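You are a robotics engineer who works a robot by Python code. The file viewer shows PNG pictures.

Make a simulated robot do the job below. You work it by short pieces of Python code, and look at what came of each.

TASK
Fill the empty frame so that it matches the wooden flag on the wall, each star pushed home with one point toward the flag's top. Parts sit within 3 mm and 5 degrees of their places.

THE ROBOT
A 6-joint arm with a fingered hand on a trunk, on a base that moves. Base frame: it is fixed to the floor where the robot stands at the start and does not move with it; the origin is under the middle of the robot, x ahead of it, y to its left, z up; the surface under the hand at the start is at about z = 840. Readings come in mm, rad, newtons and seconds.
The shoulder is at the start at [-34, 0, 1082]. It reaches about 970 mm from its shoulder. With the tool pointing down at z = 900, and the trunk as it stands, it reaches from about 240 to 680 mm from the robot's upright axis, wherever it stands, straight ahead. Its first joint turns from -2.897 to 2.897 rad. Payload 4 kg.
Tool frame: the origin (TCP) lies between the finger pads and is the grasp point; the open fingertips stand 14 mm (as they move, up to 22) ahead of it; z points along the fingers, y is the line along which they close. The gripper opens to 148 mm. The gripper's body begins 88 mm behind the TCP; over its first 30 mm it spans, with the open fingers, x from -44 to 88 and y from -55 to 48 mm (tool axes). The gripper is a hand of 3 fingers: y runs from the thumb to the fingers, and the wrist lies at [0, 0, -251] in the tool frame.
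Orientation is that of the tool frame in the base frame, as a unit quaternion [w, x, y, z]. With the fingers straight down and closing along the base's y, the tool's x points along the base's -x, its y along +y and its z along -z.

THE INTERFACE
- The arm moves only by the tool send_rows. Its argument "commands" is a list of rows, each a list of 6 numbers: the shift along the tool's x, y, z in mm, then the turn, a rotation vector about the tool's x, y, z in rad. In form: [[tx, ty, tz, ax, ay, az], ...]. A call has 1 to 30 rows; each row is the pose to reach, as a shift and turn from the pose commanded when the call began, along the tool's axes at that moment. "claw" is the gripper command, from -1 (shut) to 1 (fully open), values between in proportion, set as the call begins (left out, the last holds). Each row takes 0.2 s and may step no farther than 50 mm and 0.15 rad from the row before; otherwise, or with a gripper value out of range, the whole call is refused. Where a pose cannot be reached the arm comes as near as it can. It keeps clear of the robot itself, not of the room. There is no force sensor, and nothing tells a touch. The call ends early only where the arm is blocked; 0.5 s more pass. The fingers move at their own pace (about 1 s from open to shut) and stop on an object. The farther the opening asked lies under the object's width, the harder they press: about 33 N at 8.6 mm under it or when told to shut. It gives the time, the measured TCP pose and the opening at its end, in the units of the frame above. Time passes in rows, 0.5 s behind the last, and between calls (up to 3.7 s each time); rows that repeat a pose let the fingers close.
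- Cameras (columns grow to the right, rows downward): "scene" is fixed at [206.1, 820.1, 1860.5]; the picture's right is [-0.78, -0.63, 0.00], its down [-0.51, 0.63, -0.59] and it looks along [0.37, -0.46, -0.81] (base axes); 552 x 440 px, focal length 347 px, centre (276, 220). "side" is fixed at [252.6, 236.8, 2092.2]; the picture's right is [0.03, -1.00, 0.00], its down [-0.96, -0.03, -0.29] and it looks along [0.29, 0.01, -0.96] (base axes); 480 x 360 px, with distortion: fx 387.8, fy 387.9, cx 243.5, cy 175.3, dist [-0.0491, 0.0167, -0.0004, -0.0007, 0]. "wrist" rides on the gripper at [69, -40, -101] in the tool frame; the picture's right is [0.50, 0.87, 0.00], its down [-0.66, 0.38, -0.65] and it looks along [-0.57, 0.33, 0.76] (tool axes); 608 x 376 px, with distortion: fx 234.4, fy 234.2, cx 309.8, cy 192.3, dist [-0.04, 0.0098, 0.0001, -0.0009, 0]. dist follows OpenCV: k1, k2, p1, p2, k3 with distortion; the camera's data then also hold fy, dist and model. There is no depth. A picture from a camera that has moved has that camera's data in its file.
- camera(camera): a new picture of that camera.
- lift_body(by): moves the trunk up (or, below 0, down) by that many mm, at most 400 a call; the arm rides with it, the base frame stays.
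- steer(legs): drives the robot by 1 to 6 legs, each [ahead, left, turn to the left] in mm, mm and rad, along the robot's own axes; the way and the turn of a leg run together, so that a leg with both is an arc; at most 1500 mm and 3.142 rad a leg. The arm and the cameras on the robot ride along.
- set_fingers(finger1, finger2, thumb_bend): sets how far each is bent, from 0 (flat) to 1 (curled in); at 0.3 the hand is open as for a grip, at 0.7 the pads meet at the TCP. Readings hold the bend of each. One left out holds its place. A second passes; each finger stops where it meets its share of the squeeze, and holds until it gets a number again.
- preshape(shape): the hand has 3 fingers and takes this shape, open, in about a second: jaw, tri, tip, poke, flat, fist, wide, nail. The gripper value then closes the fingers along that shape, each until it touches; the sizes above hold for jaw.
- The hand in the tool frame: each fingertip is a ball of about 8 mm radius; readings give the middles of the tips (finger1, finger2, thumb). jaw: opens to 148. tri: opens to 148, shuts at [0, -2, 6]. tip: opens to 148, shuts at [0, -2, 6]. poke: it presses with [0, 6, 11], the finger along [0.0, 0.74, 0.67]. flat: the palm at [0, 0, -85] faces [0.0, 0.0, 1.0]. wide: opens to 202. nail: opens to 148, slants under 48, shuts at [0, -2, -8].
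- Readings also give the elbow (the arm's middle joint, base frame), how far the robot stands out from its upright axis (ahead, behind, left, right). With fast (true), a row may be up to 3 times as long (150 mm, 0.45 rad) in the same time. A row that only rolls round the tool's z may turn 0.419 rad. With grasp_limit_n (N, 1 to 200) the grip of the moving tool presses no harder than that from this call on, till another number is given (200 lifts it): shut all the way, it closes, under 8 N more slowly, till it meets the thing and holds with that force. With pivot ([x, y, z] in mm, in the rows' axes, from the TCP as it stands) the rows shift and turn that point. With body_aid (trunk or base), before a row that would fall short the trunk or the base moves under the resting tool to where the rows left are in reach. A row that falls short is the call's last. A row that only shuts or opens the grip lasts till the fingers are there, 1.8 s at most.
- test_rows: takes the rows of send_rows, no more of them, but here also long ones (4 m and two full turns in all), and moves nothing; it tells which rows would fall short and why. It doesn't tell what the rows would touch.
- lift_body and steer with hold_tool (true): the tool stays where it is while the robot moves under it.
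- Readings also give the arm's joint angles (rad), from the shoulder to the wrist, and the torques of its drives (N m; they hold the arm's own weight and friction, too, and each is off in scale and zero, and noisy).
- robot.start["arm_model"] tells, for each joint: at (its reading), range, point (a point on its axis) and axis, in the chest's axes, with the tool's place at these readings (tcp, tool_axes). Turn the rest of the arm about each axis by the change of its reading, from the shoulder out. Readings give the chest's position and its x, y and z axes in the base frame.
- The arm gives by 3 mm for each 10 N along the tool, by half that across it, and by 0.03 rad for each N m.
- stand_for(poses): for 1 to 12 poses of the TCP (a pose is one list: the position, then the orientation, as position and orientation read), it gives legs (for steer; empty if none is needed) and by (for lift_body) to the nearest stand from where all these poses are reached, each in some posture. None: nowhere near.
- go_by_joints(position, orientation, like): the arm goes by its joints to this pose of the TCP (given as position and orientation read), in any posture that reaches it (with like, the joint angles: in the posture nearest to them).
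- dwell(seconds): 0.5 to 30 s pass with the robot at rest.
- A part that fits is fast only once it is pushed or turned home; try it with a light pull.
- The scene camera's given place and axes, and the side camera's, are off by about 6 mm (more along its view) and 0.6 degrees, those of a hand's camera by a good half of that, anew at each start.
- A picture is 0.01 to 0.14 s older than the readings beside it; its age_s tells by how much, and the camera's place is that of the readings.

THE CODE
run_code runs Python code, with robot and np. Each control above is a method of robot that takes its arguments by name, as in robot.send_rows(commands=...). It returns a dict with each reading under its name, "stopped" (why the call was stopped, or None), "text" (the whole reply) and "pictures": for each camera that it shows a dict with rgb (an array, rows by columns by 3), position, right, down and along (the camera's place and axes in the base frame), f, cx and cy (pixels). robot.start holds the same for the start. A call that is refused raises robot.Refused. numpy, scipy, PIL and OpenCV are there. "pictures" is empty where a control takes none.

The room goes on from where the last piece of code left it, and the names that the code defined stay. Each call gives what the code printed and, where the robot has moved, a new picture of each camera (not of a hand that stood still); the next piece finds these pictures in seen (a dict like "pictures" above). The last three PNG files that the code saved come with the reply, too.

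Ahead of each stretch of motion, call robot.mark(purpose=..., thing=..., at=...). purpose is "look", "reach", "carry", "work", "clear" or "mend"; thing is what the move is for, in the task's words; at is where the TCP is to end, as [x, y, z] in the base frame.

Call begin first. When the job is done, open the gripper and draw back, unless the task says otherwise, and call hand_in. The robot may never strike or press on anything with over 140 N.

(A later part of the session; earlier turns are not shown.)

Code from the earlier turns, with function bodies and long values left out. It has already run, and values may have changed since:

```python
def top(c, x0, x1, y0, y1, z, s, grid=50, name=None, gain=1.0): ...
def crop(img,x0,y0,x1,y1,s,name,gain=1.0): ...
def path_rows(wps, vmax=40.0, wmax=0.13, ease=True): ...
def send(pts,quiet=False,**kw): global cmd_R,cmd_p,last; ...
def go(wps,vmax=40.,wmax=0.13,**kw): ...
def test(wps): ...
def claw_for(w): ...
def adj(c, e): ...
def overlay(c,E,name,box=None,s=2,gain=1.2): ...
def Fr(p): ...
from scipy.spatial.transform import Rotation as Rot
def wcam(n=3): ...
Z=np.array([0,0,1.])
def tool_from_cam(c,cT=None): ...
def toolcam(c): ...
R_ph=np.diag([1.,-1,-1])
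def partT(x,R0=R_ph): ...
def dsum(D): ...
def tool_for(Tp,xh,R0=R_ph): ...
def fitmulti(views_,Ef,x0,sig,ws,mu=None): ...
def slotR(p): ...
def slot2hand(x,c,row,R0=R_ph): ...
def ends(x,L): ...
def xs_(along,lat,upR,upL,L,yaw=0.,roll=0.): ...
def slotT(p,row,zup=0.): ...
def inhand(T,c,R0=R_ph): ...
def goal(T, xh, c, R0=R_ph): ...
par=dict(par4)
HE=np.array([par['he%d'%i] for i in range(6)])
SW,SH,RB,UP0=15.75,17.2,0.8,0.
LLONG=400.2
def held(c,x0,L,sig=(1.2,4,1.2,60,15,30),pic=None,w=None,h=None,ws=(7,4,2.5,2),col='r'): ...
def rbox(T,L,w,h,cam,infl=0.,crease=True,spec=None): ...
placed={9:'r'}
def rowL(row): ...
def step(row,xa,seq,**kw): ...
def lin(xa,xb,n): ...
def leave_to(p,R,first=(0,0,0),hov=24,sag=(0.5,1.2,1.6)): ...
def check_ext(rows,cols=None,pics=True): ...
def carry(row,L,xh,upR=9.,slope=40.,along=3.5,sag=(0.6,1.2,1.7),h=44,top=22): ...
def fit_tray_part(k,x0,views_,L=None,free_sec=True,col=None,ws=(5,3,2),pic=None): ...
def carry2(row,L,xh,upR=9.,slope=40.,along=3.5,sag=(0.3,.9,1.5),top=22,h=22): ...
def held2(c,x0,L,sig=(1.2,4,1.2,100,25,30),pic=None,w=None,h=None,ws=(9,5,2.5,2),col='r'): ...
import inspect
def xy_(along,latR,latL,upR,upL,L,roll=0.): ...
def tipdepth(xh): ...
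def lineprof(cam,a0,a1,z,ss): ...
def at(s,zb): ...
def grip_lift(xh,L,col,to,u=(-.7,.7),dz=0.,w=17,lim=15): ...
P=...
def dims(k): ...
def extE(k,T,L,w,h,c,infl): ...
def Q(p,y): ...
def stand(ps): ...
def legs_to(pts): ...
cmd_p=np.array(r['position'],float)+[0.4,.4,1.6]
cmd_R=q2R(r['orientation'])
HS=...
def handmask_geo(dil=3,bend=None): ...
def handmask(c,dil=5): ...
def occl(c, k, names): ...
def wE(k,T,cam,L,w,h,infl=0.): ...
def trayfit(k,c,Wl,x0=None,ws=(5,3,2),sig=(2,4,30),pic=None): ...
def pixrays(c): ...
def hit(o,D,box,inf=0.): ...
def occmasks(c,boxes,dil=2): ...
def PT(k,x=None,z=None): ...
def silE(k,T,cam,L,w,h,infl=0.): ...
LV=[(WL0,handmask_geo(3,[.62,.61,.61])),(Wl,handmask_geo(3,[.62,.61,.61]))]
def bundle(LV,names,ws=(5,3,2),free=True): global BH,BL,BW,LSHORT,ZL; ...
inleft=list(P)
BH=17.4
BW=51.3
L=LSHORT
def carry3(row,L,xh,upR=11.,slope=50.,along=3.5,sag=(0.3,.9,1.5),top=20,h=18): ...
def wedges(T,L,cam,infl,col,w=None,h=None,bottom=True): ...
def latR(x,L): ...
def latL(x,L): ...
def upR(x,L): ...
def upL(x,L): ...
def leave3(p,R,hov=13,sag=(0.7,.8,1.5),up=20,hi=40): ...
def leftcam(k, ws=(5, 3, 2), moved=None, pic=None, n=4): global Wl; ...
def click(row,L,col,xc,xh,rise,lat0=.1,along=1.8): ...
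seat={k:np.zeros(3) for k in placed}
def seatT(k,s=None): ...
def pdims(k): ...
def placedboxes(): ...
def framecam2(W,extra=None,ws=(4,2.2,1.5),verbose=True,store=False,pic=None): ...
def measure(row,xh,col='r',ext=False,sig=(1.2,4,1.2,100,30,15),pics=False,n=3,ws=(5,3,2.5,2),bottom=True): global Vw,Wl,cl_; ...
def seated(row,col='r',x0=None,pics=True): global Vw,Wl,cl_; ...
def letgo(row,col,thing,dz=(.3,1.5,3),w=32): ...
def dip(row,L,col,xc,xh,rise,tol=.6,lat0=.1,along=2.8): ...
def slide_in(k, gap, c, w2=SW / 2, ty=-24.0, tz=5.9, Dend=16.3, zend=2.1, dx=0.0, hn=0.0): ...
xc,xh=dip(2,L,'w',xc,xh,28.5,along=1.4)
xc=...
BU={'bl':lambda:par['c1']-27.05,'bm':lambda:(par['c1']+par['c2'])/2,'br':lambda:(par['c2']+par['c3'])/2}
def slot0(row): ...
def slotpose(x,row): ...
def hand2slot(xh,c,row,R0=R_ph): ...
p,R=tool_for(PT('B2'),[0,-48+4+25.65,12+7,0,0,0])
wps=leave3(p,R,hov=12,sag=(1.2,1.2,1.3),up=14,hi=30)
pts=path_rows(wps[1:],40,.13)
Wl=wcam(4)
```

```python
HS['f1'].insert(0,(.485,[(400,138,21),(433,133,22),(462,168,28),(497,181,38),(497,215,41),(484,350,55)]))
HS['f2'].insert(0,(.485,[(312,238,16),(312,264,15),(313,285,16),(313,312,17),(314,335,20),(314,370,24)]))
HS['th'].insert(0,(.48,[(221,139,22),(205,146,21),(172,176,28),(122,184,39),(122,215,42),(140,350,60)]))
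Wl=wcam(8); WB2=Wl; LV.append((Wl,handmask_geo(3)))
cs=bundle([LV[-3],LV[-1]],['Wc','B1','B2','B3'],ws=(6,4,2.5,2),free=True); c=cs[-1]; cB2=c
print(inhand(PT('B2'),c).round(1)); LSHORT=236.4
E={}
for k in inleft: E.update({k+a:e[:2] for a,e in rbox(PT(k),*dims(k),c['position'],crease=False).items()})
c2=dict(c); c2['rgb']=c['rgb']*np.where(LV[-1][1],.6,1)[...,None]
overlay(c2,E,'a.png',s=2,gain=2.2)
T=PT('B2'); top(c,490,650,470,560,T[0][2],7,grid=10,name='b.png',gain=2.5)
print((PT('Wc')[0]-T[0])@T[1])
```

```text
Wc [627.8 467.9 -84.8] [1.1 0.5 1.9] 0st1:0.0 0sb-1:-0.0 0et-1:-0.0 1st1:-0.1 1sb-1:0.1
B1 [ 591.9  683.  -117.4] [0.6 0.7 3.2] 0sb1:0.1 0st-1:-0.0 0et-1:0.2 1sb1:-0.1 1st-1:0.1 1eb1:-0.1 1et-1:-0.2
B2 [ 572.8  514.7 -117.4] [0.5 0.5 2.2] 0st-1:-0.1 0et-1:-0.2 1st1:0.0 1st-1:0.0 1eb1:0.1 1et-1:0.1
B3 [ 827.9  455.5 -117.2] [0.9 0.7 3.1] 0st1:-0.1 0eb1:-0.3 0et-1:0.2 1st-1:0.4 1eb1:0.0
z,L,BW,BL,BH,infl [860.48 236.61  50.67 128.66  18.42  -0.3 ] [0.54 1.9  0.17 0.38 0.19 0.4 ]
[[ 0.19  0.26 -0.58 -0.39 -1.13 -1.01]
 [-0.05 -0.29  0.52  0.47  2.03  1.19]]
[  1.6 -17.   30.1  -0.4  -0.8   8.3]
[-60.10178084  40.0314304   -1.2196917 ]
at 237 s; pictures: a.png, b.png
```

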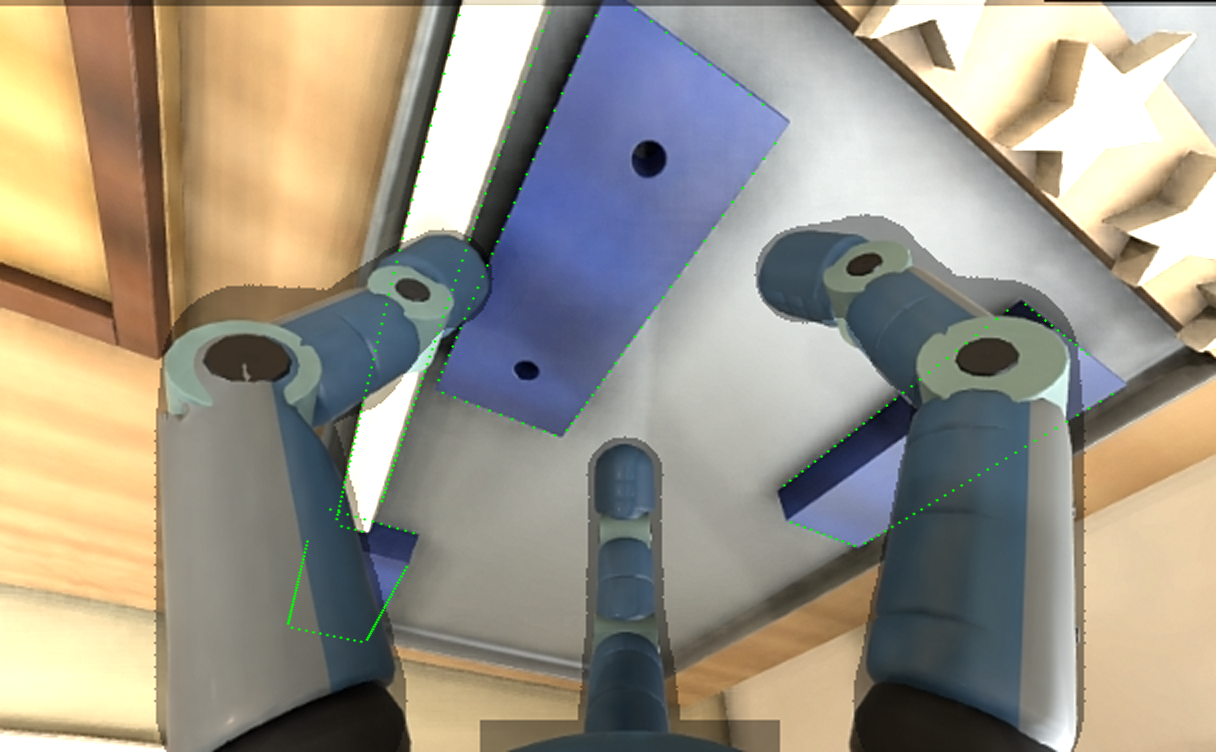

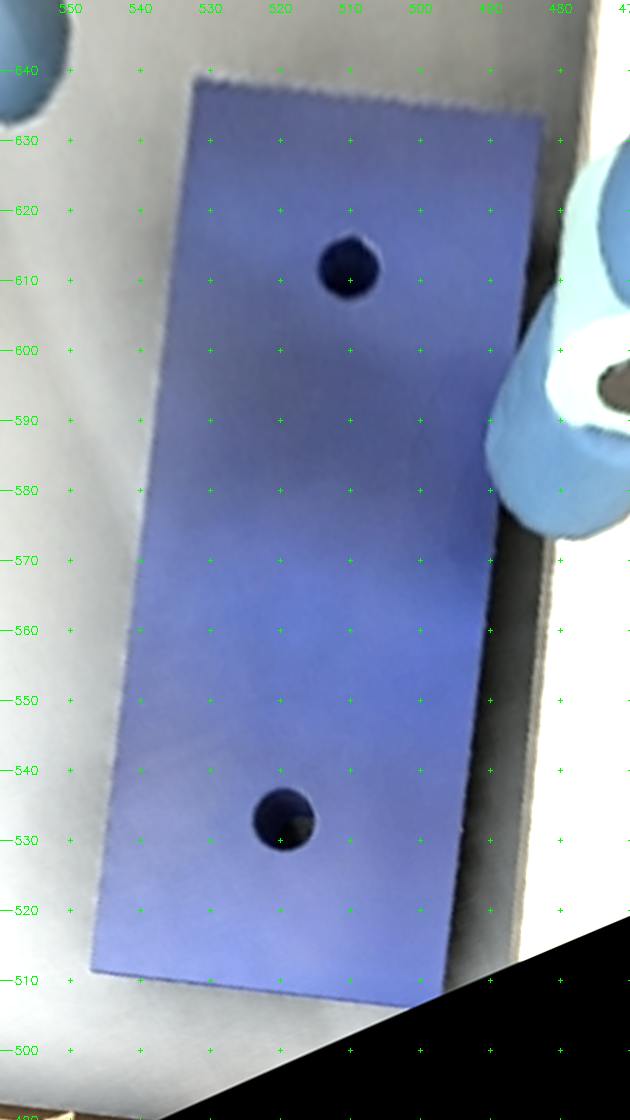

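```python
src=inspect.getsource(rbox).replace("r=RB","r=RB if w<30 else .15; CR=globals()['CR'] if w<30 else (.05,.05)")
exec(src); ZL=860.5; BH=17.3
cs=bundle([LV[-3],LV[-1]],['Wc','B1','B2','B3'],ws=(3,2),free=True); c=cs[-1]; LSHORT=236.4
print(inhand(PT('B2'),c).round(1))
if abs(BH-SH)<1.3:
    s=slide_in('B2',8.0,c,w2=BW/2,ty=-47.6,tz=6.0,Dend=14.5,zend=1.0)
    c,xh=leftcam('B2',moved=np.array(P['B2'])+[s*.117,s,0],pic='a.png',ws=(10,6,3,2))
```

```text
Wc [627.8 467.9 -85.1] [1.1 0.5 1.9] 0st1:0.1 0sb-1:-0.0 0et-1:-0.0 1st1:-0.1 1sb-1:0.1
B1 [ 592.   683.4 -117.6] [0.6 0.7 3.2] 0sb1:0.1 0st-1:-0.0 0et-1:0.2 1sb1:-0.1 1st-1:0.0 1eb1:-0.1 1et-1:-0.2
B2 [ 572.8  514.7 -117.5] [0.5 0.5 2.2] 0st-1:-0.1 0et-1:-0.2 1st1:0.0 1st-1:0.0 1eb1:0.1 1et-1:0.1
B3 [ 828.4  455.4 -117.2] [0.9 0.7 3.1] 0st1:-0.1 0eb1:-0.3 0et-1:0.1 1st-1:0.4 1eb1:0.0
z,L,BW,BL,BH,infl [860.49 236.41  50.61 128.69  17.97  -0.3 ] [0.54 1.9  0.17 0.38 0.19 0.4 ]
[[ 0.07  0.29 -0.54 -0.32 -1.04 -0.59]
 [-0.06 -0.31  0.52  0.42  1.97  1.46]]
[  1.5 -17.   30.5  -0.2  -0.8   8.2]
t 238.6 pos [574.8, 544.3, 862.3] err [-0.2 -1.3 -1.3] rot err(mrad, base) [1.9 0.7 0. ] w 79.7 jaw [0.48, 0.49, 0.48] [[41.0, 23.9, 6.3], [-41.2, 23.7, 6.1], [0.1, -47.6, 6.0]] q [-0.058, 0.689, 0.0, 1.953, -0.01, 0.428, -1.436] trunk [-315.0, 2.0]
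cam [-0.3  1.   0.4  1.6 -2.  -1. ] B2 [573.9 529.1 -93. ] (was [ 572.8  514.7 -117.5] ) B2st1:0.1 B2st-1:-0.1 B2eb1:-0.1 B2et-1:0.3
in hand [  1.2 -14.7   1.9  -0.4   1.1 -25.9]
at 239 s; pictures: scene, wrist, side, a.png
```

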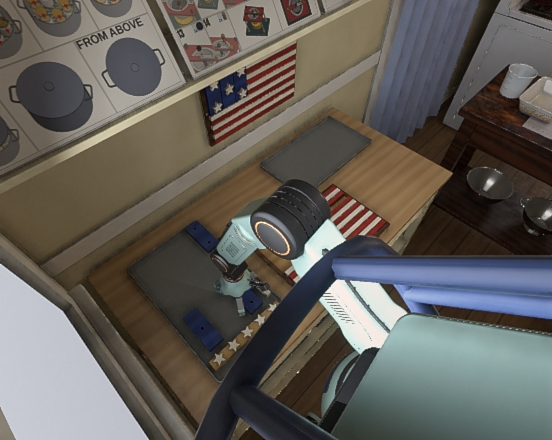

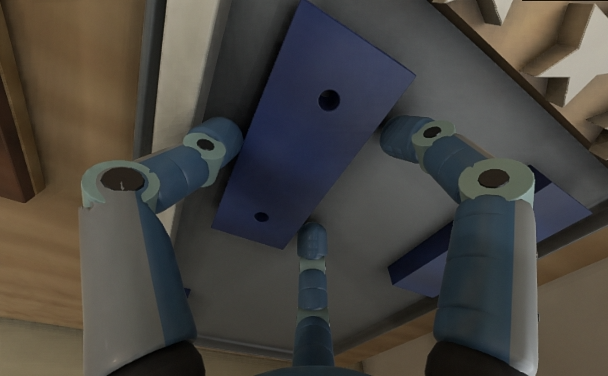

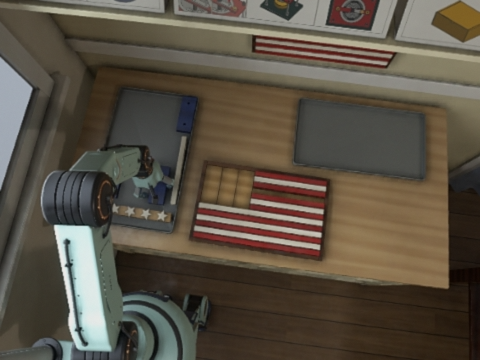

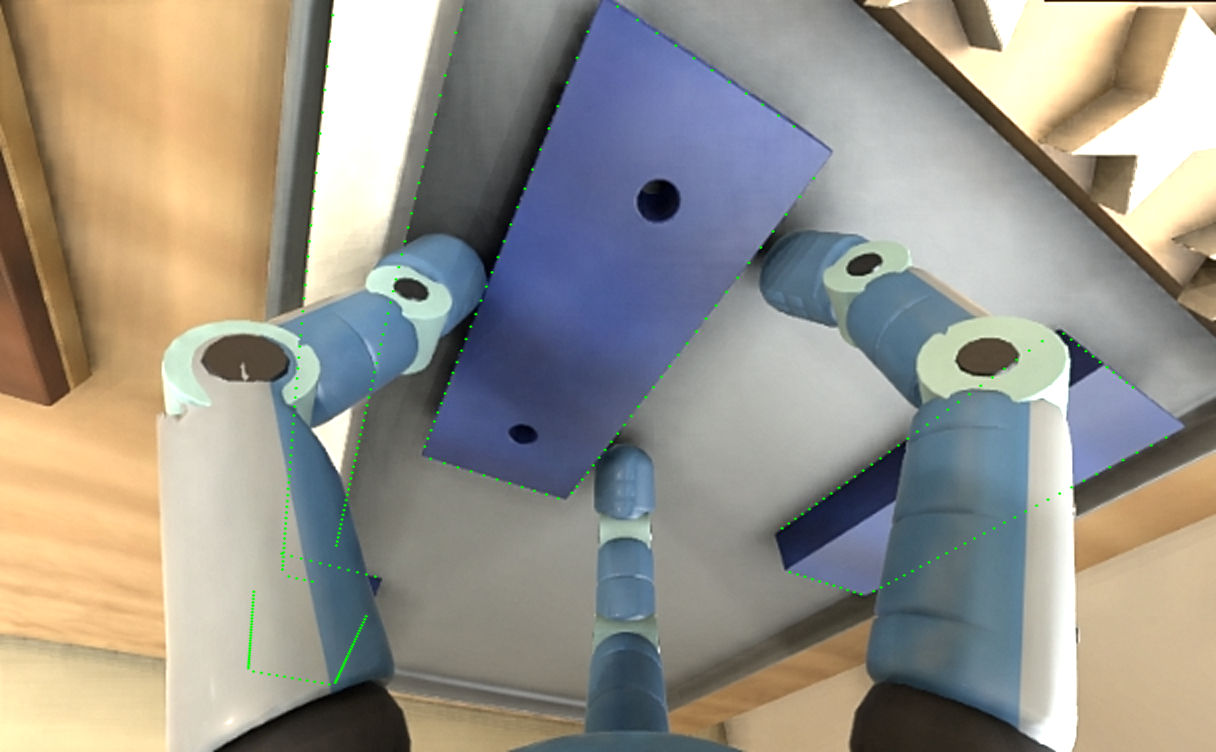

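```python
BW,BL,BH=50.8,129.2,17.4
def blockE(T,cam,infl=0.):
    E=rbox(T,BL,BW,BH,cam,infl=infl,crease=False,spec=('blue',1))
    return {('s'+k if k[0]=='e' else k):e for k,e in E.items()}
def blockE(T,cam,infl=0.):
    E=rbox(T,BL,BW,BH,cam,infl=infl,crease=False)
    return {('s'+k if k[0]=='e' else k):e for k,e in E.items()}
def heldB(x0,sig=(3,4,3,80,40,40),ws=(10,6,3,2),pic='b.png'):
    global Wl
    Wl=wcam(4); c=toolcam(Wl); V_=[(c,handmask(c,1),1,4,.3)]
    Ef=lambda x,i:blockE(partT(x),c['position'])
    x,sd,DD=fitmulti(V_,Ef,x0,sig,ws); print('in hand',x.round(1),sd.round(1),dsum(DD[0]))
    if pic: overlay(c,{k:e[:2] for k,e in Ef(x,0).items()},pic,gain=2)
    return x
r=send([(cmd_p+[0,0,-.5],cmd_R)]*2,claw=claw_for(62),grasp_limit_n=15)
pto=tool_for(slotpose(np.zeros(6),'br'),[0,-12,1.5,0,0,0])[0]
robot.mark(purpose='carry',thing='blue block with two holes',at=[float(v) for v in pto])
r=go([(cmd_p+[0,0,14],cmd_R,7),(cmd_p+[2,-3,28],cmd_R,16)])
xh=heldB(np.array([1.2,-12,1,-20,0,0.]))
```

```text
t 240.1 pos [574.9, 544.2, 862.1] err [-0.1 -1.4 -1. ] rot err(mrad, base) [ 1.7 -1.3  0. ] w 63.4 jaw [0.56, 0.56, 0.51] [[29.5, 18.9, 5.6], [-29.4, 19.0, 5.1], [0.2, -42.8, 5.5]] q [-0.058, 0.689, 0.0, 1.953, -0.009, 0.426, -1.438] trunk [-315.0, 2.0]
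t 241.2 pos [575.2, 541.5, 889.6] err [-1.8 -1.1 -1.5] rot err(mrad, base) [1.9 0.7 0. ] w 64.0 jaw [0.55, 0.55, 0.51] [[30.0, 18.2, 4.4], [-29.8, 18.0, 5.6], [0.2, -42.8, 5.5]] q [-0.052, 0.628, 0.0, 1.96, -0.007, 0.48, -1.445] trunk [-315.0, 2.0]
in hand [  1.5 -12.3   2.1  -6.3   0.3  -5.7] [0.1 0.1 0.1 6.5 2.2 1.3] sb1:43/0.05/0.26 st-1:28/-0.09/0.13 seb1:26/0.01/0.31 set-1:17/-0.02/0.09
at 241 s; pictures: scene, wrist, side, b.png
```

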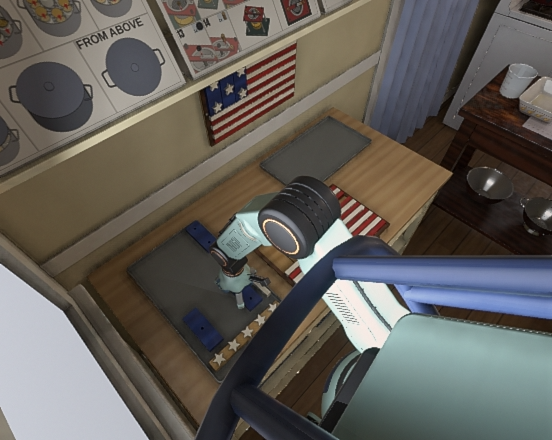

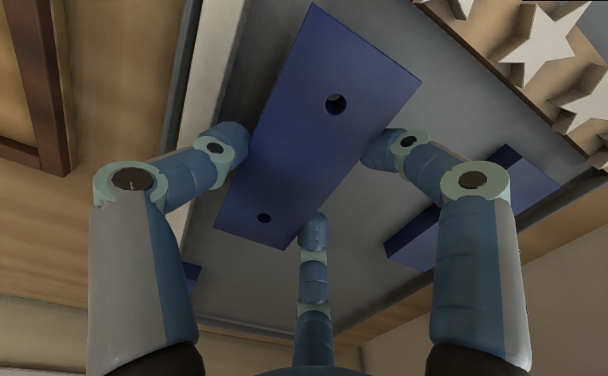

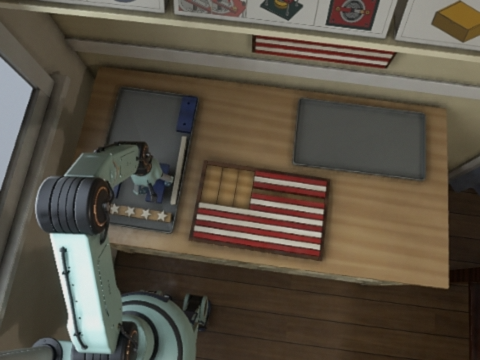

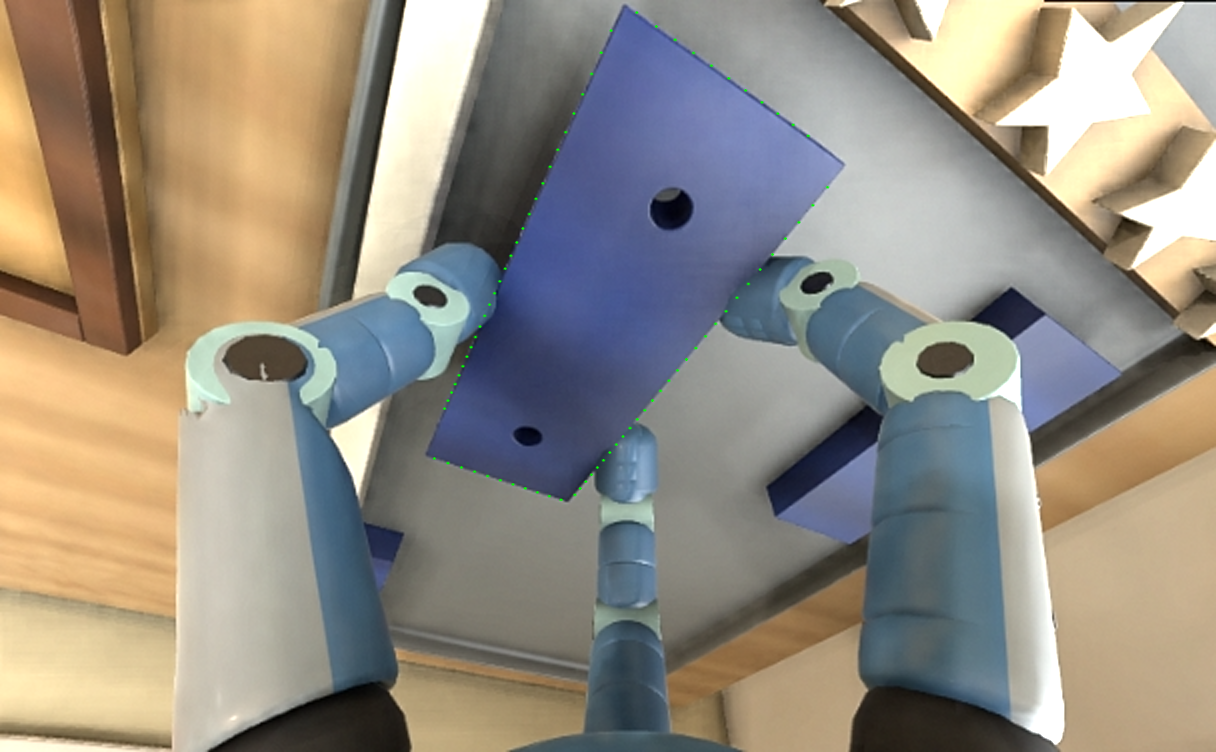

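```python
inleft.remove('B2')
def rowL(row): return BL if isinstance(row,str) else (LLONG if row>=8 else LSHORT)
def measureB(row,xh,pics=False,sig=(2,3,2,40,20,20),ws=(5,3,2),x0=None):
    global Wl,cl_
    Wl=wcam(4); hm=handmask(Wl,1); c0=adj(Wl,HE); xx=hand2slot(xh,c0,row) if x0 is None else np.array(x0,float)
    c=framecam2(Wl,(slotpose(xx,row),BL,BW,BH)); cl_=c
    mu=hand2slot(xh,c,row) if x0 is None else xx; V_=[(c,hm,1,4,.3)]
    def Ef(x,i):
        p,R=slotpose(x,row); f=lambda a,b:p+R@np.array([a,b,0.]); l,w=BL/2,BW/2; cl=R.T@(c['position']-p); E={}
        for nm,A,B,ins,out in (('sR',f(-l+3,w),f(l-3,w),-R[:,1],cl[1]-w),('sL',f(-l+3,-w),f(l-3,-w),R[:,1],-cl[1]-w),('sN',f(l,-w+3),f(l,w-3),-R[:,0],cl[0]-l),('sF',f(-l,-w+3),f(-l,w-3),R[:,0],-cl[0]-l)):
            E[nm]=(A,B,ins,'b',1) if out>0 else (A,B,ins,'blue',1)
        return E
    x,sd,DD=fitmulti(V_,Ef,mu,sig,ws)
    print('block:',ends(x,BL).replace('right end','far end').replace('left end','near end'),'| hand',slot2hand(x,c,row).round(1)); print('    ',dsum(DD[0]),sd.round(1))
    if pics: overlay(c,{k:e[:2] for k,e in Ef(x,0).items()},'a.png',box=(100,0,500,330),s=3,gain=1.5)
    return x
L=BL
x=xs_(.3,-.6,11,11+.08*L,L); p,R=tool_for(slotpose(x,'br'),xh); p=p+[1,.9,1.3]
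p0=cmd_p.copy(); u=p-p0; u[2]=0; u/=np.linalg.norm(u)
wps=[(p0+u*18+[0,0,8],cmd_R,22),(p0+u*52+[0,0,12],cmd_R,36),(p-u*38+[0,0,12],R,40),(p-u*6+[0,0,5],R,34),(p,R,9)]
r=go(wps)
xc=measureB('br',xh,pics=True); print(tipdepth(slot2hand(xc,cl_,'br')))
```

```text
t 243.5 pos [568.3, 259.7, 883.5] err [-2.7 -0.7 -2.5] rot err(mrad, base) [ 1.5 -4.   2.9] w 64.0 jaw [0.55, 0.55, 0.51] [[30.0, 18.2, 4.4], [-29.8, 18.0, 5.6], [0.3, -43.4, 6.5]] q [0.482, 0.805, 0.0, 1.604, -0.002, 0.738, -1.976] trunk [-315.0, 2.0]
frame cam [-0.49 -0.81 -0.21  1.05 -2.07 -0.34] [0.15 0.13 0.09 0.75 0.63 0.32] 138 319 mad 0.07
block: far end: lat 0.93 up 9.79 | near end: lat 0.77 up 19.52 | along 0.03 roll 2 | hand [  1.7 -12.5   2.1  -3.9  -2.1  -3.1]
     sR:48/0.03/0.17 sL:29/-0.03/0.06 sN:31/-0.02/0.12 sF:17/-0.01/0.07 [0.  0.1 0.1 5.6 2.2 1.2]
[[ 29.2 -29.3  -4.3]
 [-30.6 -28.8  -4.7]
 [ -1.1  33.3  -5.2]]
at 243 s; pictures: scene, wrist, side, a.png
```

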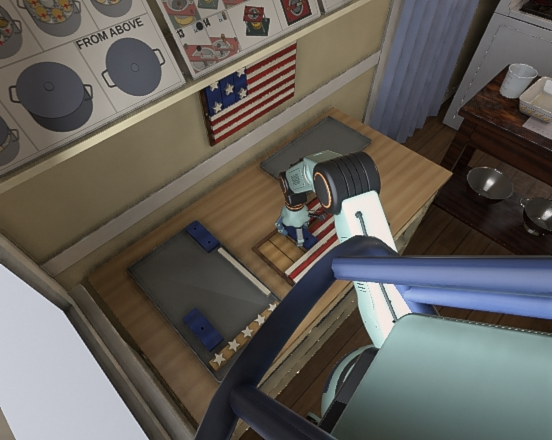

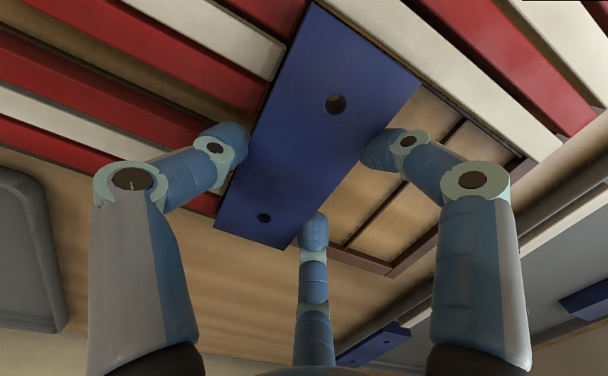

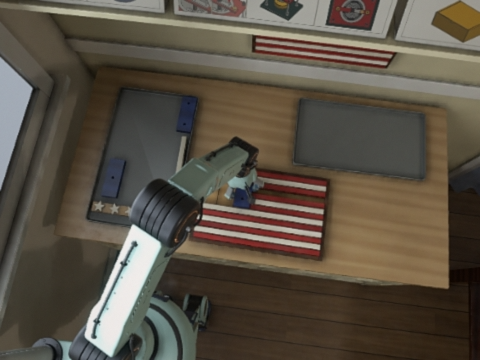

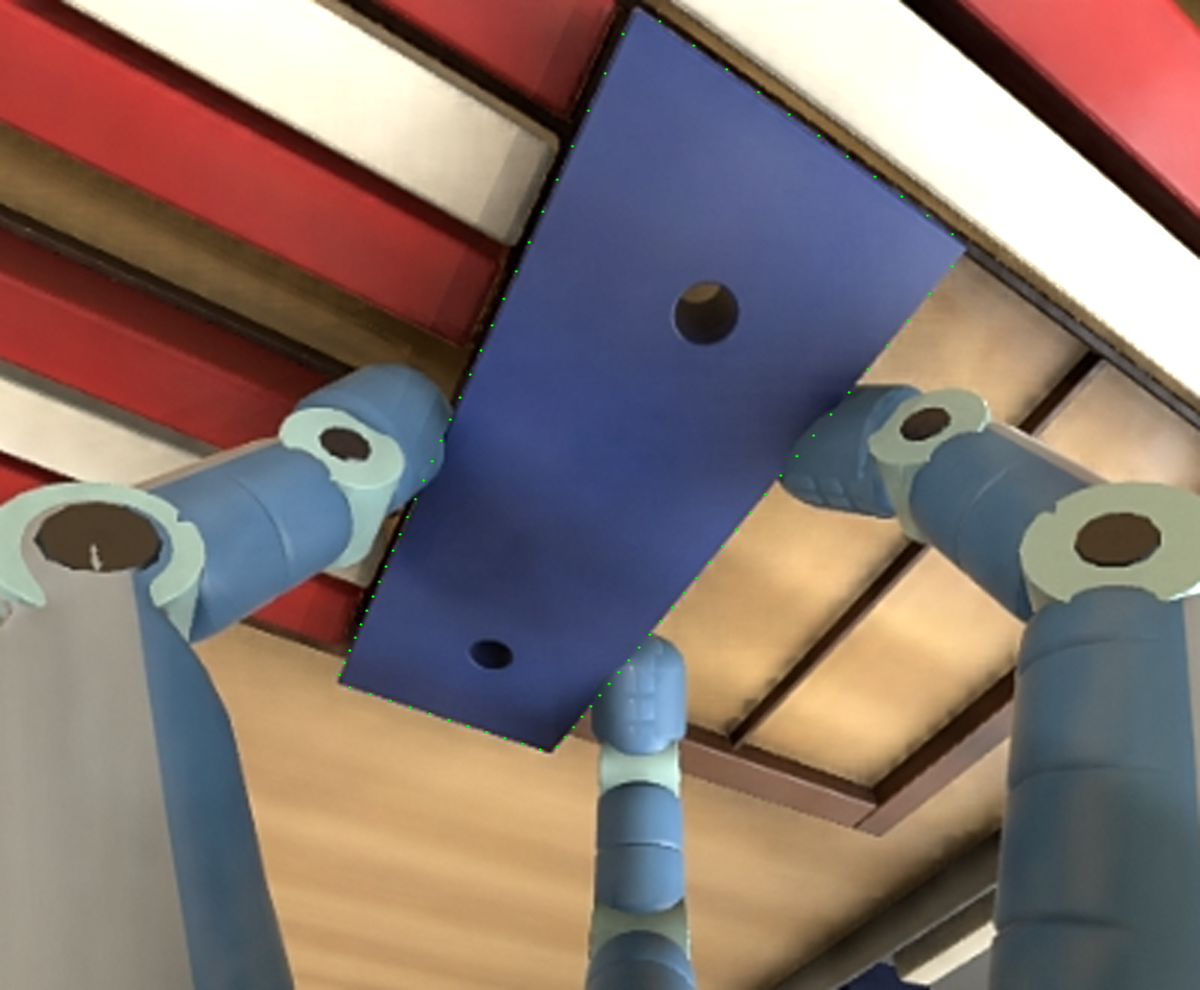

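```python
xh=slot2hand(xc,cl_,'br')
r=step('br',xc,[xy_(.6,0,0,7.5,16.5,L),xy_(.6,0,0,5.2,13,L)])
xc=measureB('br',xh); xh=slot2hand(xc,cl_,'br')
if abs(latR(xc,L))<.4:
    r=step('br',xc,[xy_(.6,0,0,3,11,L),xy_(.4,0,0,1.2,9,L)])
    xc=measureB('br',xh); xh=slot2hand(xc,cl_,'br')
```

```text
t 244.2 pos [569.1, 261.4, 878.3] err [-1.3  0.1 -2.2] rot err(mrad, base) [-1.2 -0.9  1.9] w 64.0 jaw [0.55, 0.55, 0.51] [[30.0, 18.2, 4.4], [-29.8, 18.0, 5.6], [0.3, -43.4, 6.5]] q [0.483, 0.806, 0.0, 1.614, 0.005, 0.714, -1.983] trunk [-315.0, 2.0]
frame cam [-0.93 -0.72 -0.38 -0.89 -0.39 -0.02] [0.15 0.12 0.09 0.72 0.66 0.33] 132 309 mad 0.07
block: far end: lat 0.83 up 6.03 | near end: lat 0.59 up 14.05 | along -0.13 roll 1 | hand [  1.7 -12.5   2.1  -5.1  -2.2  -2.4]
     sR:49/0.05/0.24 sL:30/-0.00/0.04 sN:31/0.05/0.20 sF:17/-0.00/0.04 [0.  0.1 0.1 5.6 2.2 1.2]
at 244 s; pictures: scene, wrist, side
```

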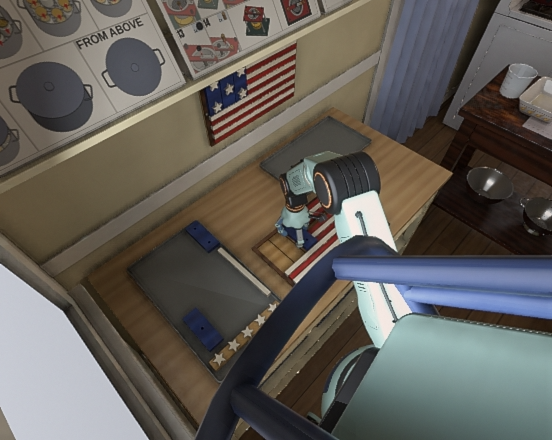

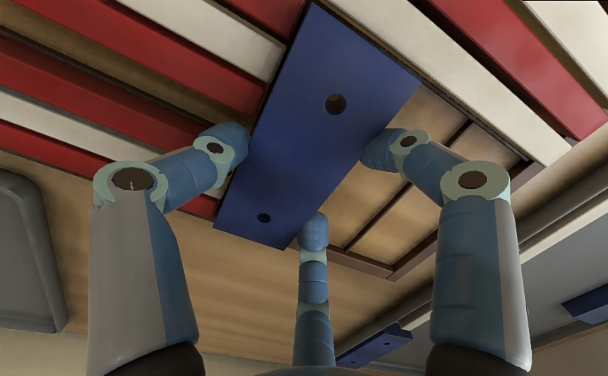

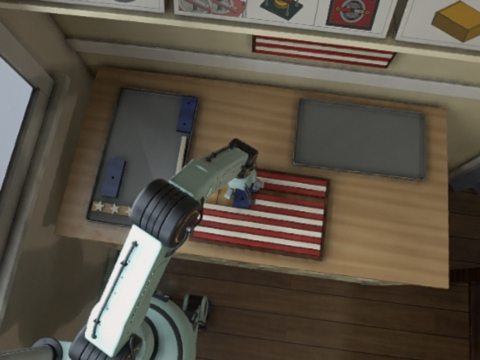

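```python
r=step('br',xc,[xy_(.5,0,0,5.0,13,L)])
xc=measureB('br',xh); xh=slot2hand(xc,cl_,'br')
if abs(latR(xc,L))<.45:
    r=step('br',xc,[xy_(.5,0,0,3,11,L),xy_(.4,0,0,1.2,9,L)])
    xc=measureB('br',xh); xh=slot2hand(xc,cl_,'br')
```

```text
t 244.7 pos [568.6, 260.4, 879.6] err [-1.3 -1.7  0.1] rot err(mrad, base) [-2.2 -0.5  0. ] w 64.0 jaw [0.55, 0.55, 0.51] [[30.0, 18.2, 4.4], [-29.8, 18.0, 5.6], [0.3, -43.4, 6.5]] q [0.483, 0.805, 0.0, 1.62, 0.005, 0.71, -1.983] trunk [-315.0, 2.0]
frame cam [-1.62 -1.43  0.1   2.48 -1.18 -0.26] [0.16 0.12 0.09 0.72 0.71 0.34] 126 308 mad 0.08
block: far end: lat 0.67 up 5.92 | near end: lat 0.51 up 14.07 | along 1.09 roll 1 | hand [  1.6 -12.5   2.1  -5.   -1.3  -3.2]
     sR:49/0.04/0.17 sL:30/-0.01/0.06 sN:31/0.01/0.05 sF:17/-0.01/0.03 [0.  0.1 0.1 5.6 2.1 1.1]
at 245 s; pictures: scene, wrist, side
```

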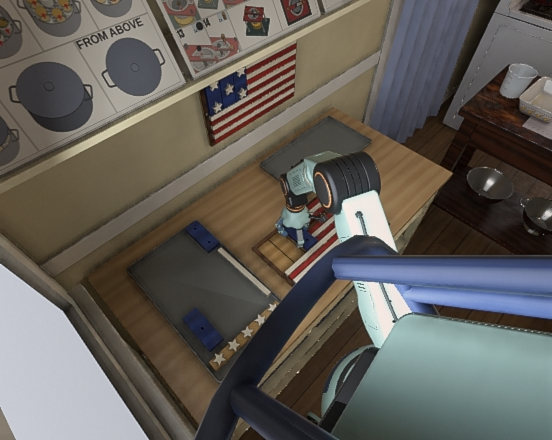

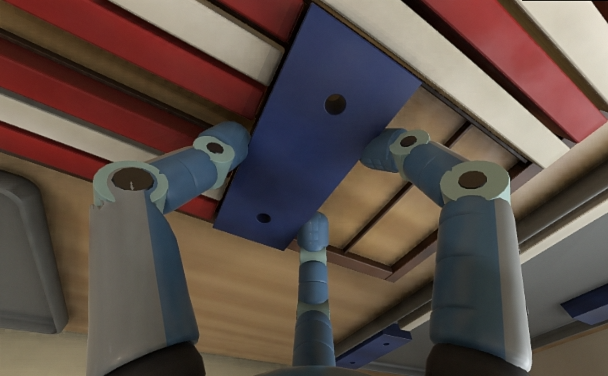

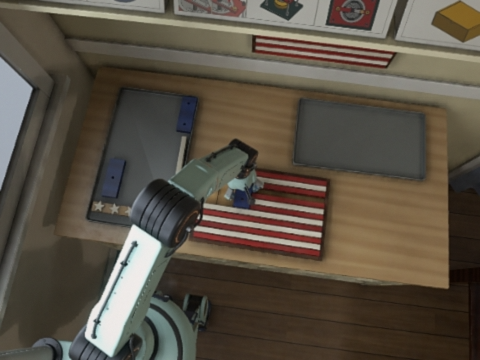

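```python
r=step('br',xc,[xy_(.8,.15,.1,4.6,12.5,L),xy_(.6,.15,.1,2.5,10.5,L)])
xc=measureB('br',xh); xh=slot2hand(xc,cl_,'br')
```

```text
t 245.6 pos [569.2, 260.7, 874.7] err [-1.2 -1.8 -1.3] rot err(mrad, base) [-3.4  0.7 -2.7] w 64.0 jaw [0.55, 0.55, 0.51] [[30.0, 18.2, 4.4], [-29.8, 18.0, 5.6], [0.3, -43.4, 6.5]] q [0.482, 0.813, 0.0, 1.616, 0.005, 0.705, -1.981] trunk [-315.0, 2.0]
frame cam [-0.48 -0.62 -0.55 -0.29 -0.72 -1.62] [0.16 0.11 0.1  0.69 0.82 0.34] 126 300 mad 0.08
block: far end: lat -0.17 up 1.76 | near end: lat -0.48 up 9.74 | along 0.23 roll 1 | hand [  1.6 -12.5   2.2  -4.7  -3.2  -2.1]
     sR:50/0.02/0.32 sL:29/-0.00/0.05 sN:31/0.08/0.18 sF:17/-0.01/0.03 [0.  0.1 0.1 5.6 2.2 1.2]
at 246 s; pictures: scene, wrist, side
```

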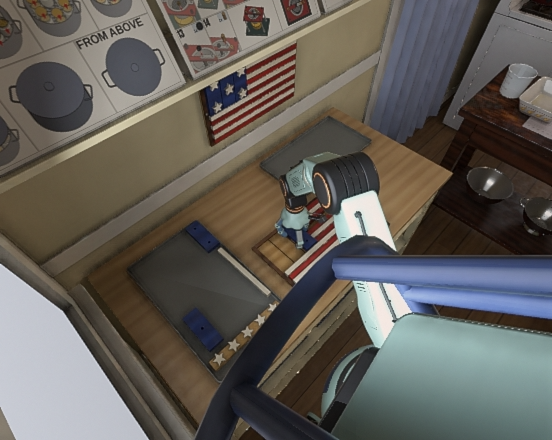

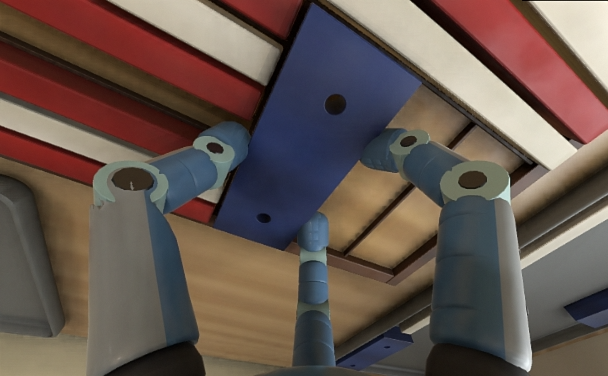

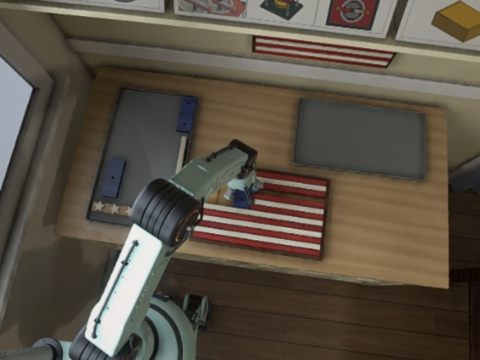

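```python
r=step('br',xc,[xy_(-.8,0,-.1,1.3,7,L),xy_(-.8,0,0,1.2,4.5,L),xy_(-.6,0,0,1,2.5,L),xy_(-.5,0,0,.8,.8,L)])
xc=measureB('br',xh,pics=True); xh=slot2hand(xc,cl_,'br')
```

```text
t 246.8 pos [569.2, 261.5, 870.4] err [-1.6 -0.6 -0.8] rot err(mrad, base) [-2.5  0.4 -5.1] w 64.0 jaw [0.55, 0.55, 0.51] [[30.7, 18.3, 5.1], [-29.8, 18.0, 5.6], [0.3, -43.4, 6.5]] q [0.492, 0.796, 0.0, 1.674, 0.054, 0.609, -2.03] trunk [-315.0, 2.0]
frame cam [ 0.29 -1.11 -1.63 -0.55 -1.04  0.28] [0.16 0.11 0.09 0.66 0.8  0.32] 130 297 mad 0.06
block: far end: lat -0.18 up 1.76 | near end: lat -0.59 up 1.22 | along -0.12 roll -0 | hand [  1.6 -12.4   2.3  -4.   -5.4  -1.6]
     sR:50/0.03/0.27 sL:29/0.00/0.04 sN:30/0.01/0.27 sF:17/-0.01/0.05 [0.  0.1 0.1 5.6 2.2 1.2]
at 247 s; pictures: scene, wrist, side, a.png
```

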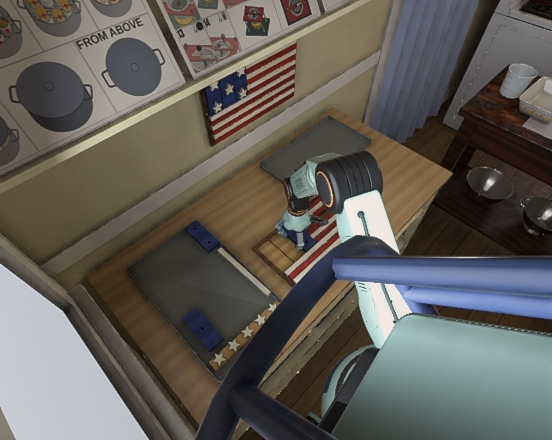

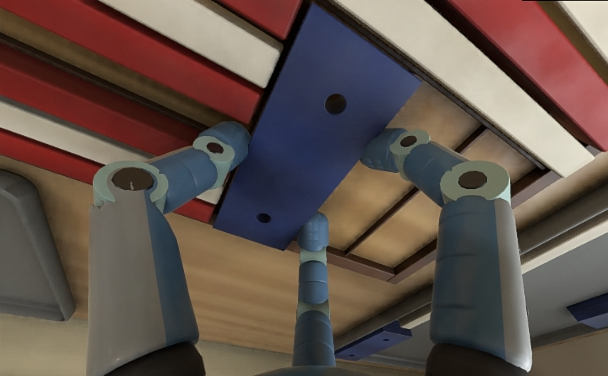

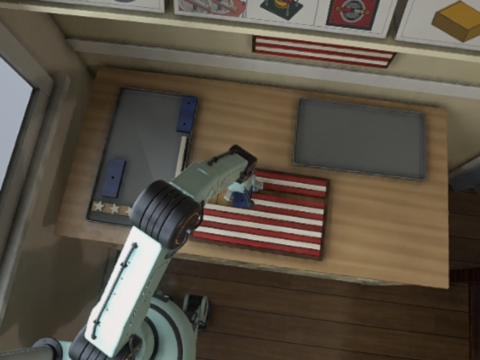

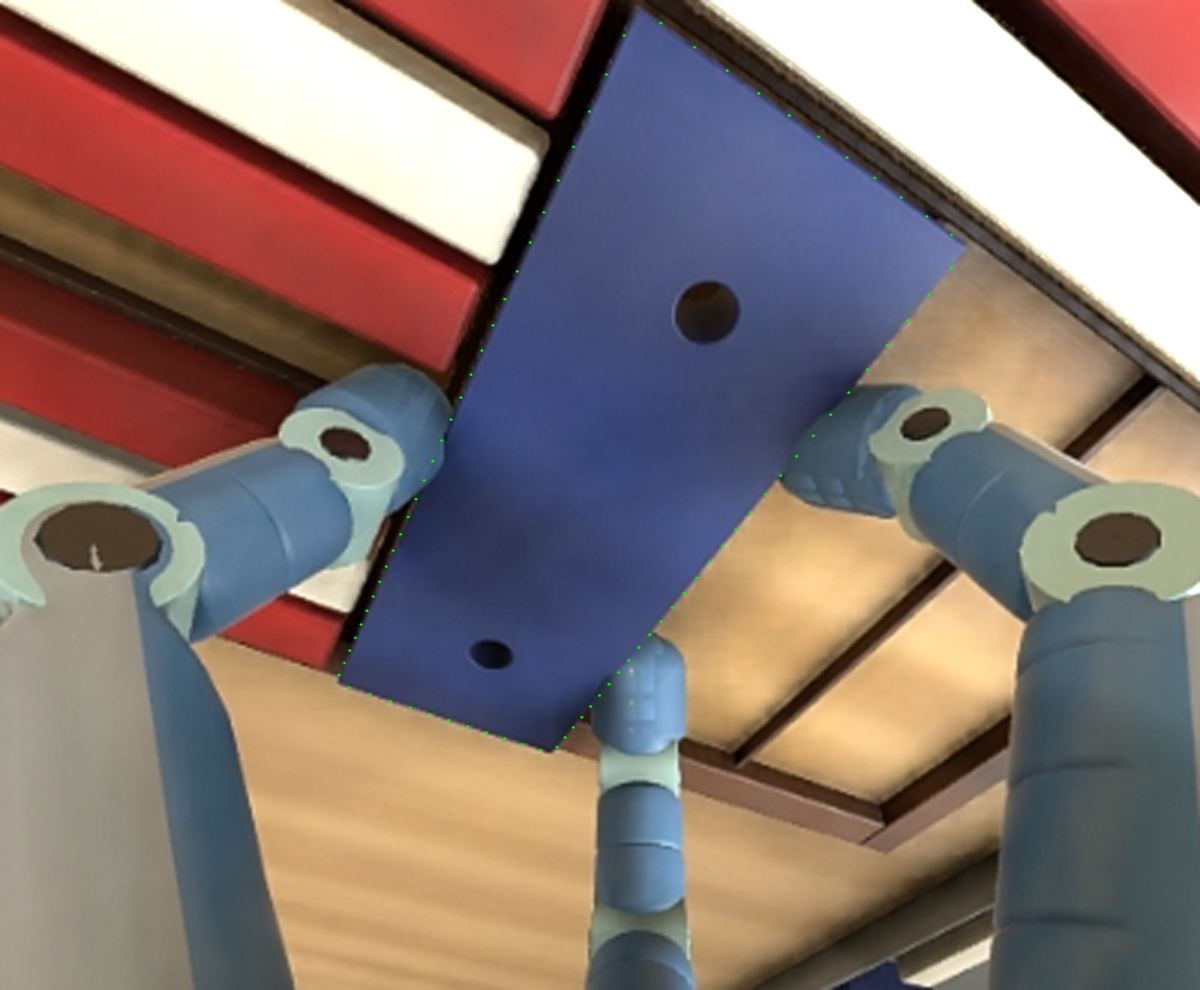

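```python
robot.mark(purpose='clear',thing='blue block with two holes',at=[float(v) for v in cmd_p+[0,0,1]])
p0=cmd_p.copy(); r=send([(p0+[0,0,-.3],cmd_R),(p0+[0,0,0.5],cmd_R),(p0+[0,0,1.5],cmd_R)],claw=claw_for(80))
xc=measureB('br',xh,pics=True,x0=np.zeros(6))
```

```text
t 248.3 pos [568.6, 261.7, 870.7] err [-2.2 -0.4 -2. ] rot err(mrad, base) [-2.5  0.4 -5.1] w 80.6 jaw [0.48, 0.48, 0.48] [[41.1, 24.0, 6.0], [-42.3, 24.1, 5.7], [0.0, -48.9, 6.3]] q [0.492, 0.792, 0.0, 1.679, 0.052, 0.607, -2.028] trunk [-315.0, 2.0]
frame cam [-1.06 -0.17 -0.49  1.39 -1.97 -0.32] [0.17 0.12 0.09 0.75 0.84 0.39] 124 289 mad 0.08
block: far end: lat 0.10 up 0.04 | near end: lat -0.31 up -0.62 | along -0.13 roll 4 | hand [  1.  -13.4   5.1  -0.9  -6.3  -1.5]
     sR:56/0.03/0.11 sL:47/-0.03/0.08 sN:30/-0.00/0.55 sF:17/0.00/0.08 [0.  0.1 0.1 5.8 2.3 1.1]
at 248 s; pictures: scene, wrist, side, a.png
```

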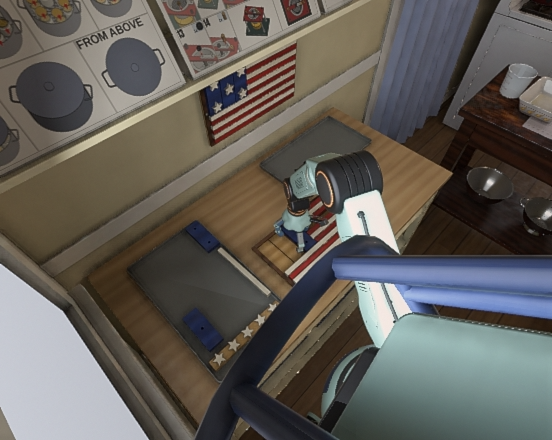

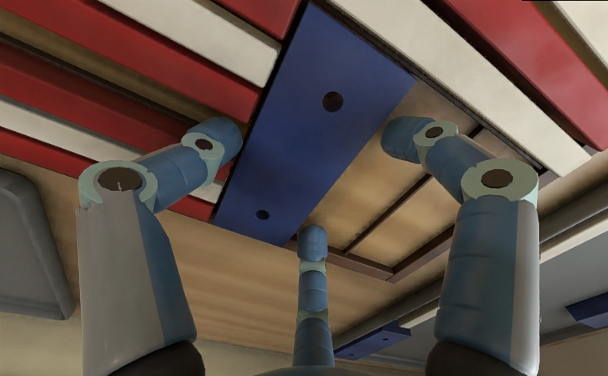

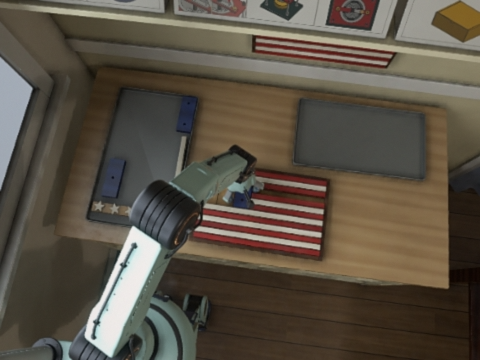

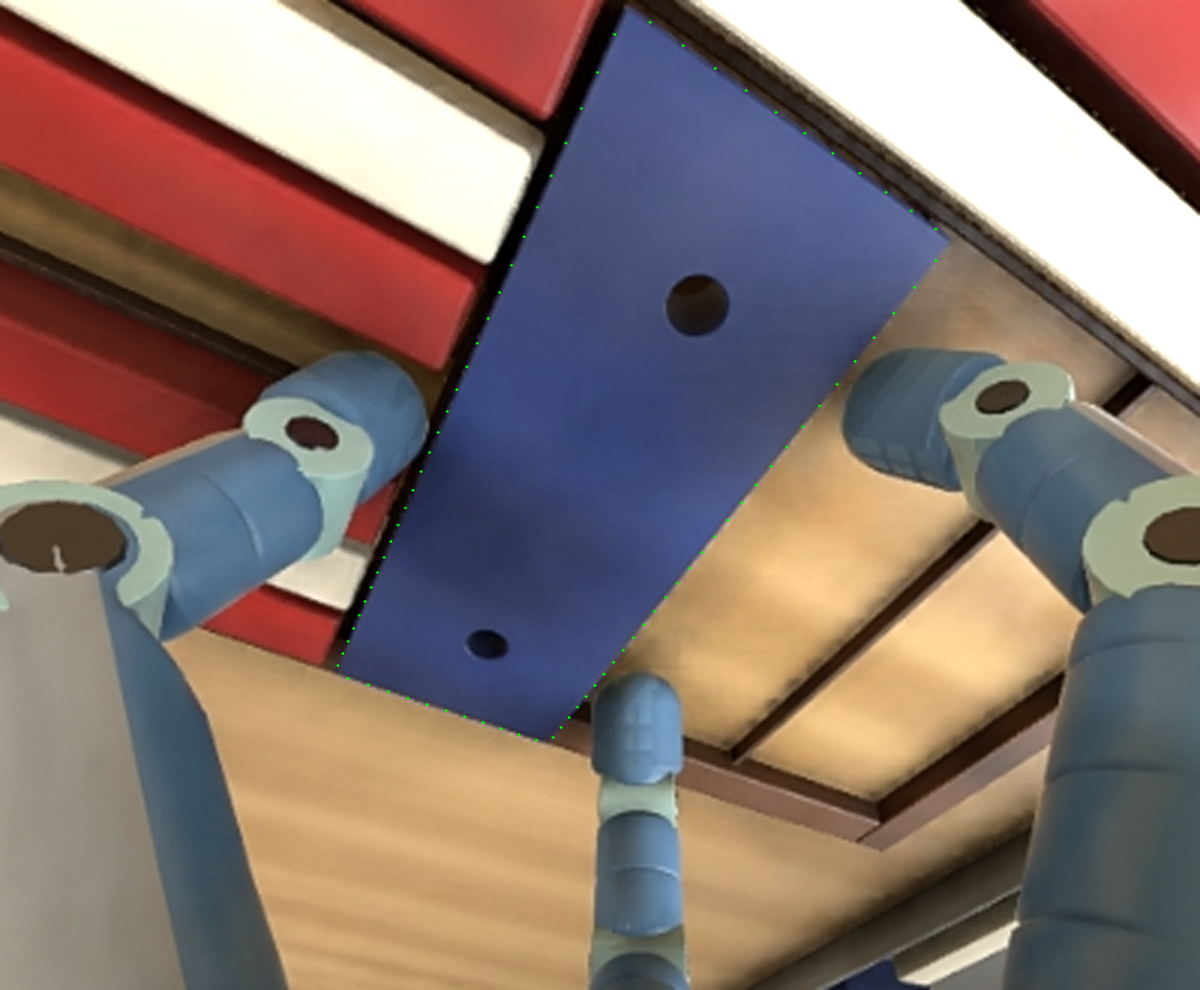

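```python
placed['br']='b'; seat['br']=np.array([-.13,-.1,-3.]); BH=17.2
GB=[0,-12.2,2.0,0,0,0]
p,R=tool_for(PT('B1'),GB)
robot.mark(purpose='reach',thing='blue block with one hole',at=[float(v) for v in p])
wps=leave3(p,R,hov=14,sag=(1.,1.,1.6),up=20,hi=38); test(wps); r=go(wps)
c,xh=leftcam('B1',moved=P['B1'])
p,R=goal(PT('B1'),GB,c)
r=go([(p+[0,0,6],R,8),(p+[0,0,1.5],R,5),(p,R,4)])
c,xh=leftcam('B1',moved=P['B1'],pic='a.png'); WB1=(Wl,c)
xh=heldB(xh,ws=(4,2),pic=None)
```

```text
every row is in reach
t 251.6 pos [592.1, 695.5, 877.4] err [-2.3 -1.  -0.7] rot err(mrad, base) [ 0.   0.  -0.5] w 80.7 jaw [0.48, 0.48, 0.48] [[41.1, 24.0, 6.0], [-42.3, 24.1, 5.7], [0.0, -48.9, 6.3]] q [-0.358, 0.726, 0.0, 1.798, -0.045, 0.55, -1.105] trunk [-315.0, 2.0]
cam [-0.6  0.7  0.2  0.4 -2.1  1. ] B1 [ 592.5  683.1 -118.4] (was [ 592.   683.4 -117.6] ) B1sb1:0.1 B1st-1:-0.1 B1eb1:0.1 B1et-1:-0.1
in hand [  1.9 -10.8  16.6  -0.6  -1.3  -3.9]
t 252.6 pos [591.1, 696.5, 862.5] err [-1.5 -1.6 -1. ] rot err(mrad, base) [-0.5  1.4 -4.4] w 80.7 jaw [0.48, 0.48, 0.48] [[41.1, 24.0, 6.0], [-42.3, 24.1, 5.7], [0.0, -48.9, 6.3]] q [-0.361, 0.756, 0.0, 1.798, -0.047, 0.52, -1.101] trunk [-315.0, 2.0]
cam [ 0.2  0.3 -0.4 -1.8 -1.6  2.2] B1 [ 592.6  683.1 -117.4] (was [ 592.5  683.1 -118.4] ) B1sb1:0.1 B1st-1:-0.0 B1eb1:0.0 B1et-1:-0.0
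in hand [ -0.2 -12.2   2.    3.6  -0.1  -4.7]
in hand [ -0.2 -12.2   2.    0.2   0.3  -5.7] [0.1 0.1 0.1 6.6 2.4 1.6] sb1:51/-0.01/0.66 st-1:24/-0.02/0.06 seb1:27/0.06/0.19 set-1:17/0.01/0.06
at 253 s; pictures: scene, wrist, side, a.png
```

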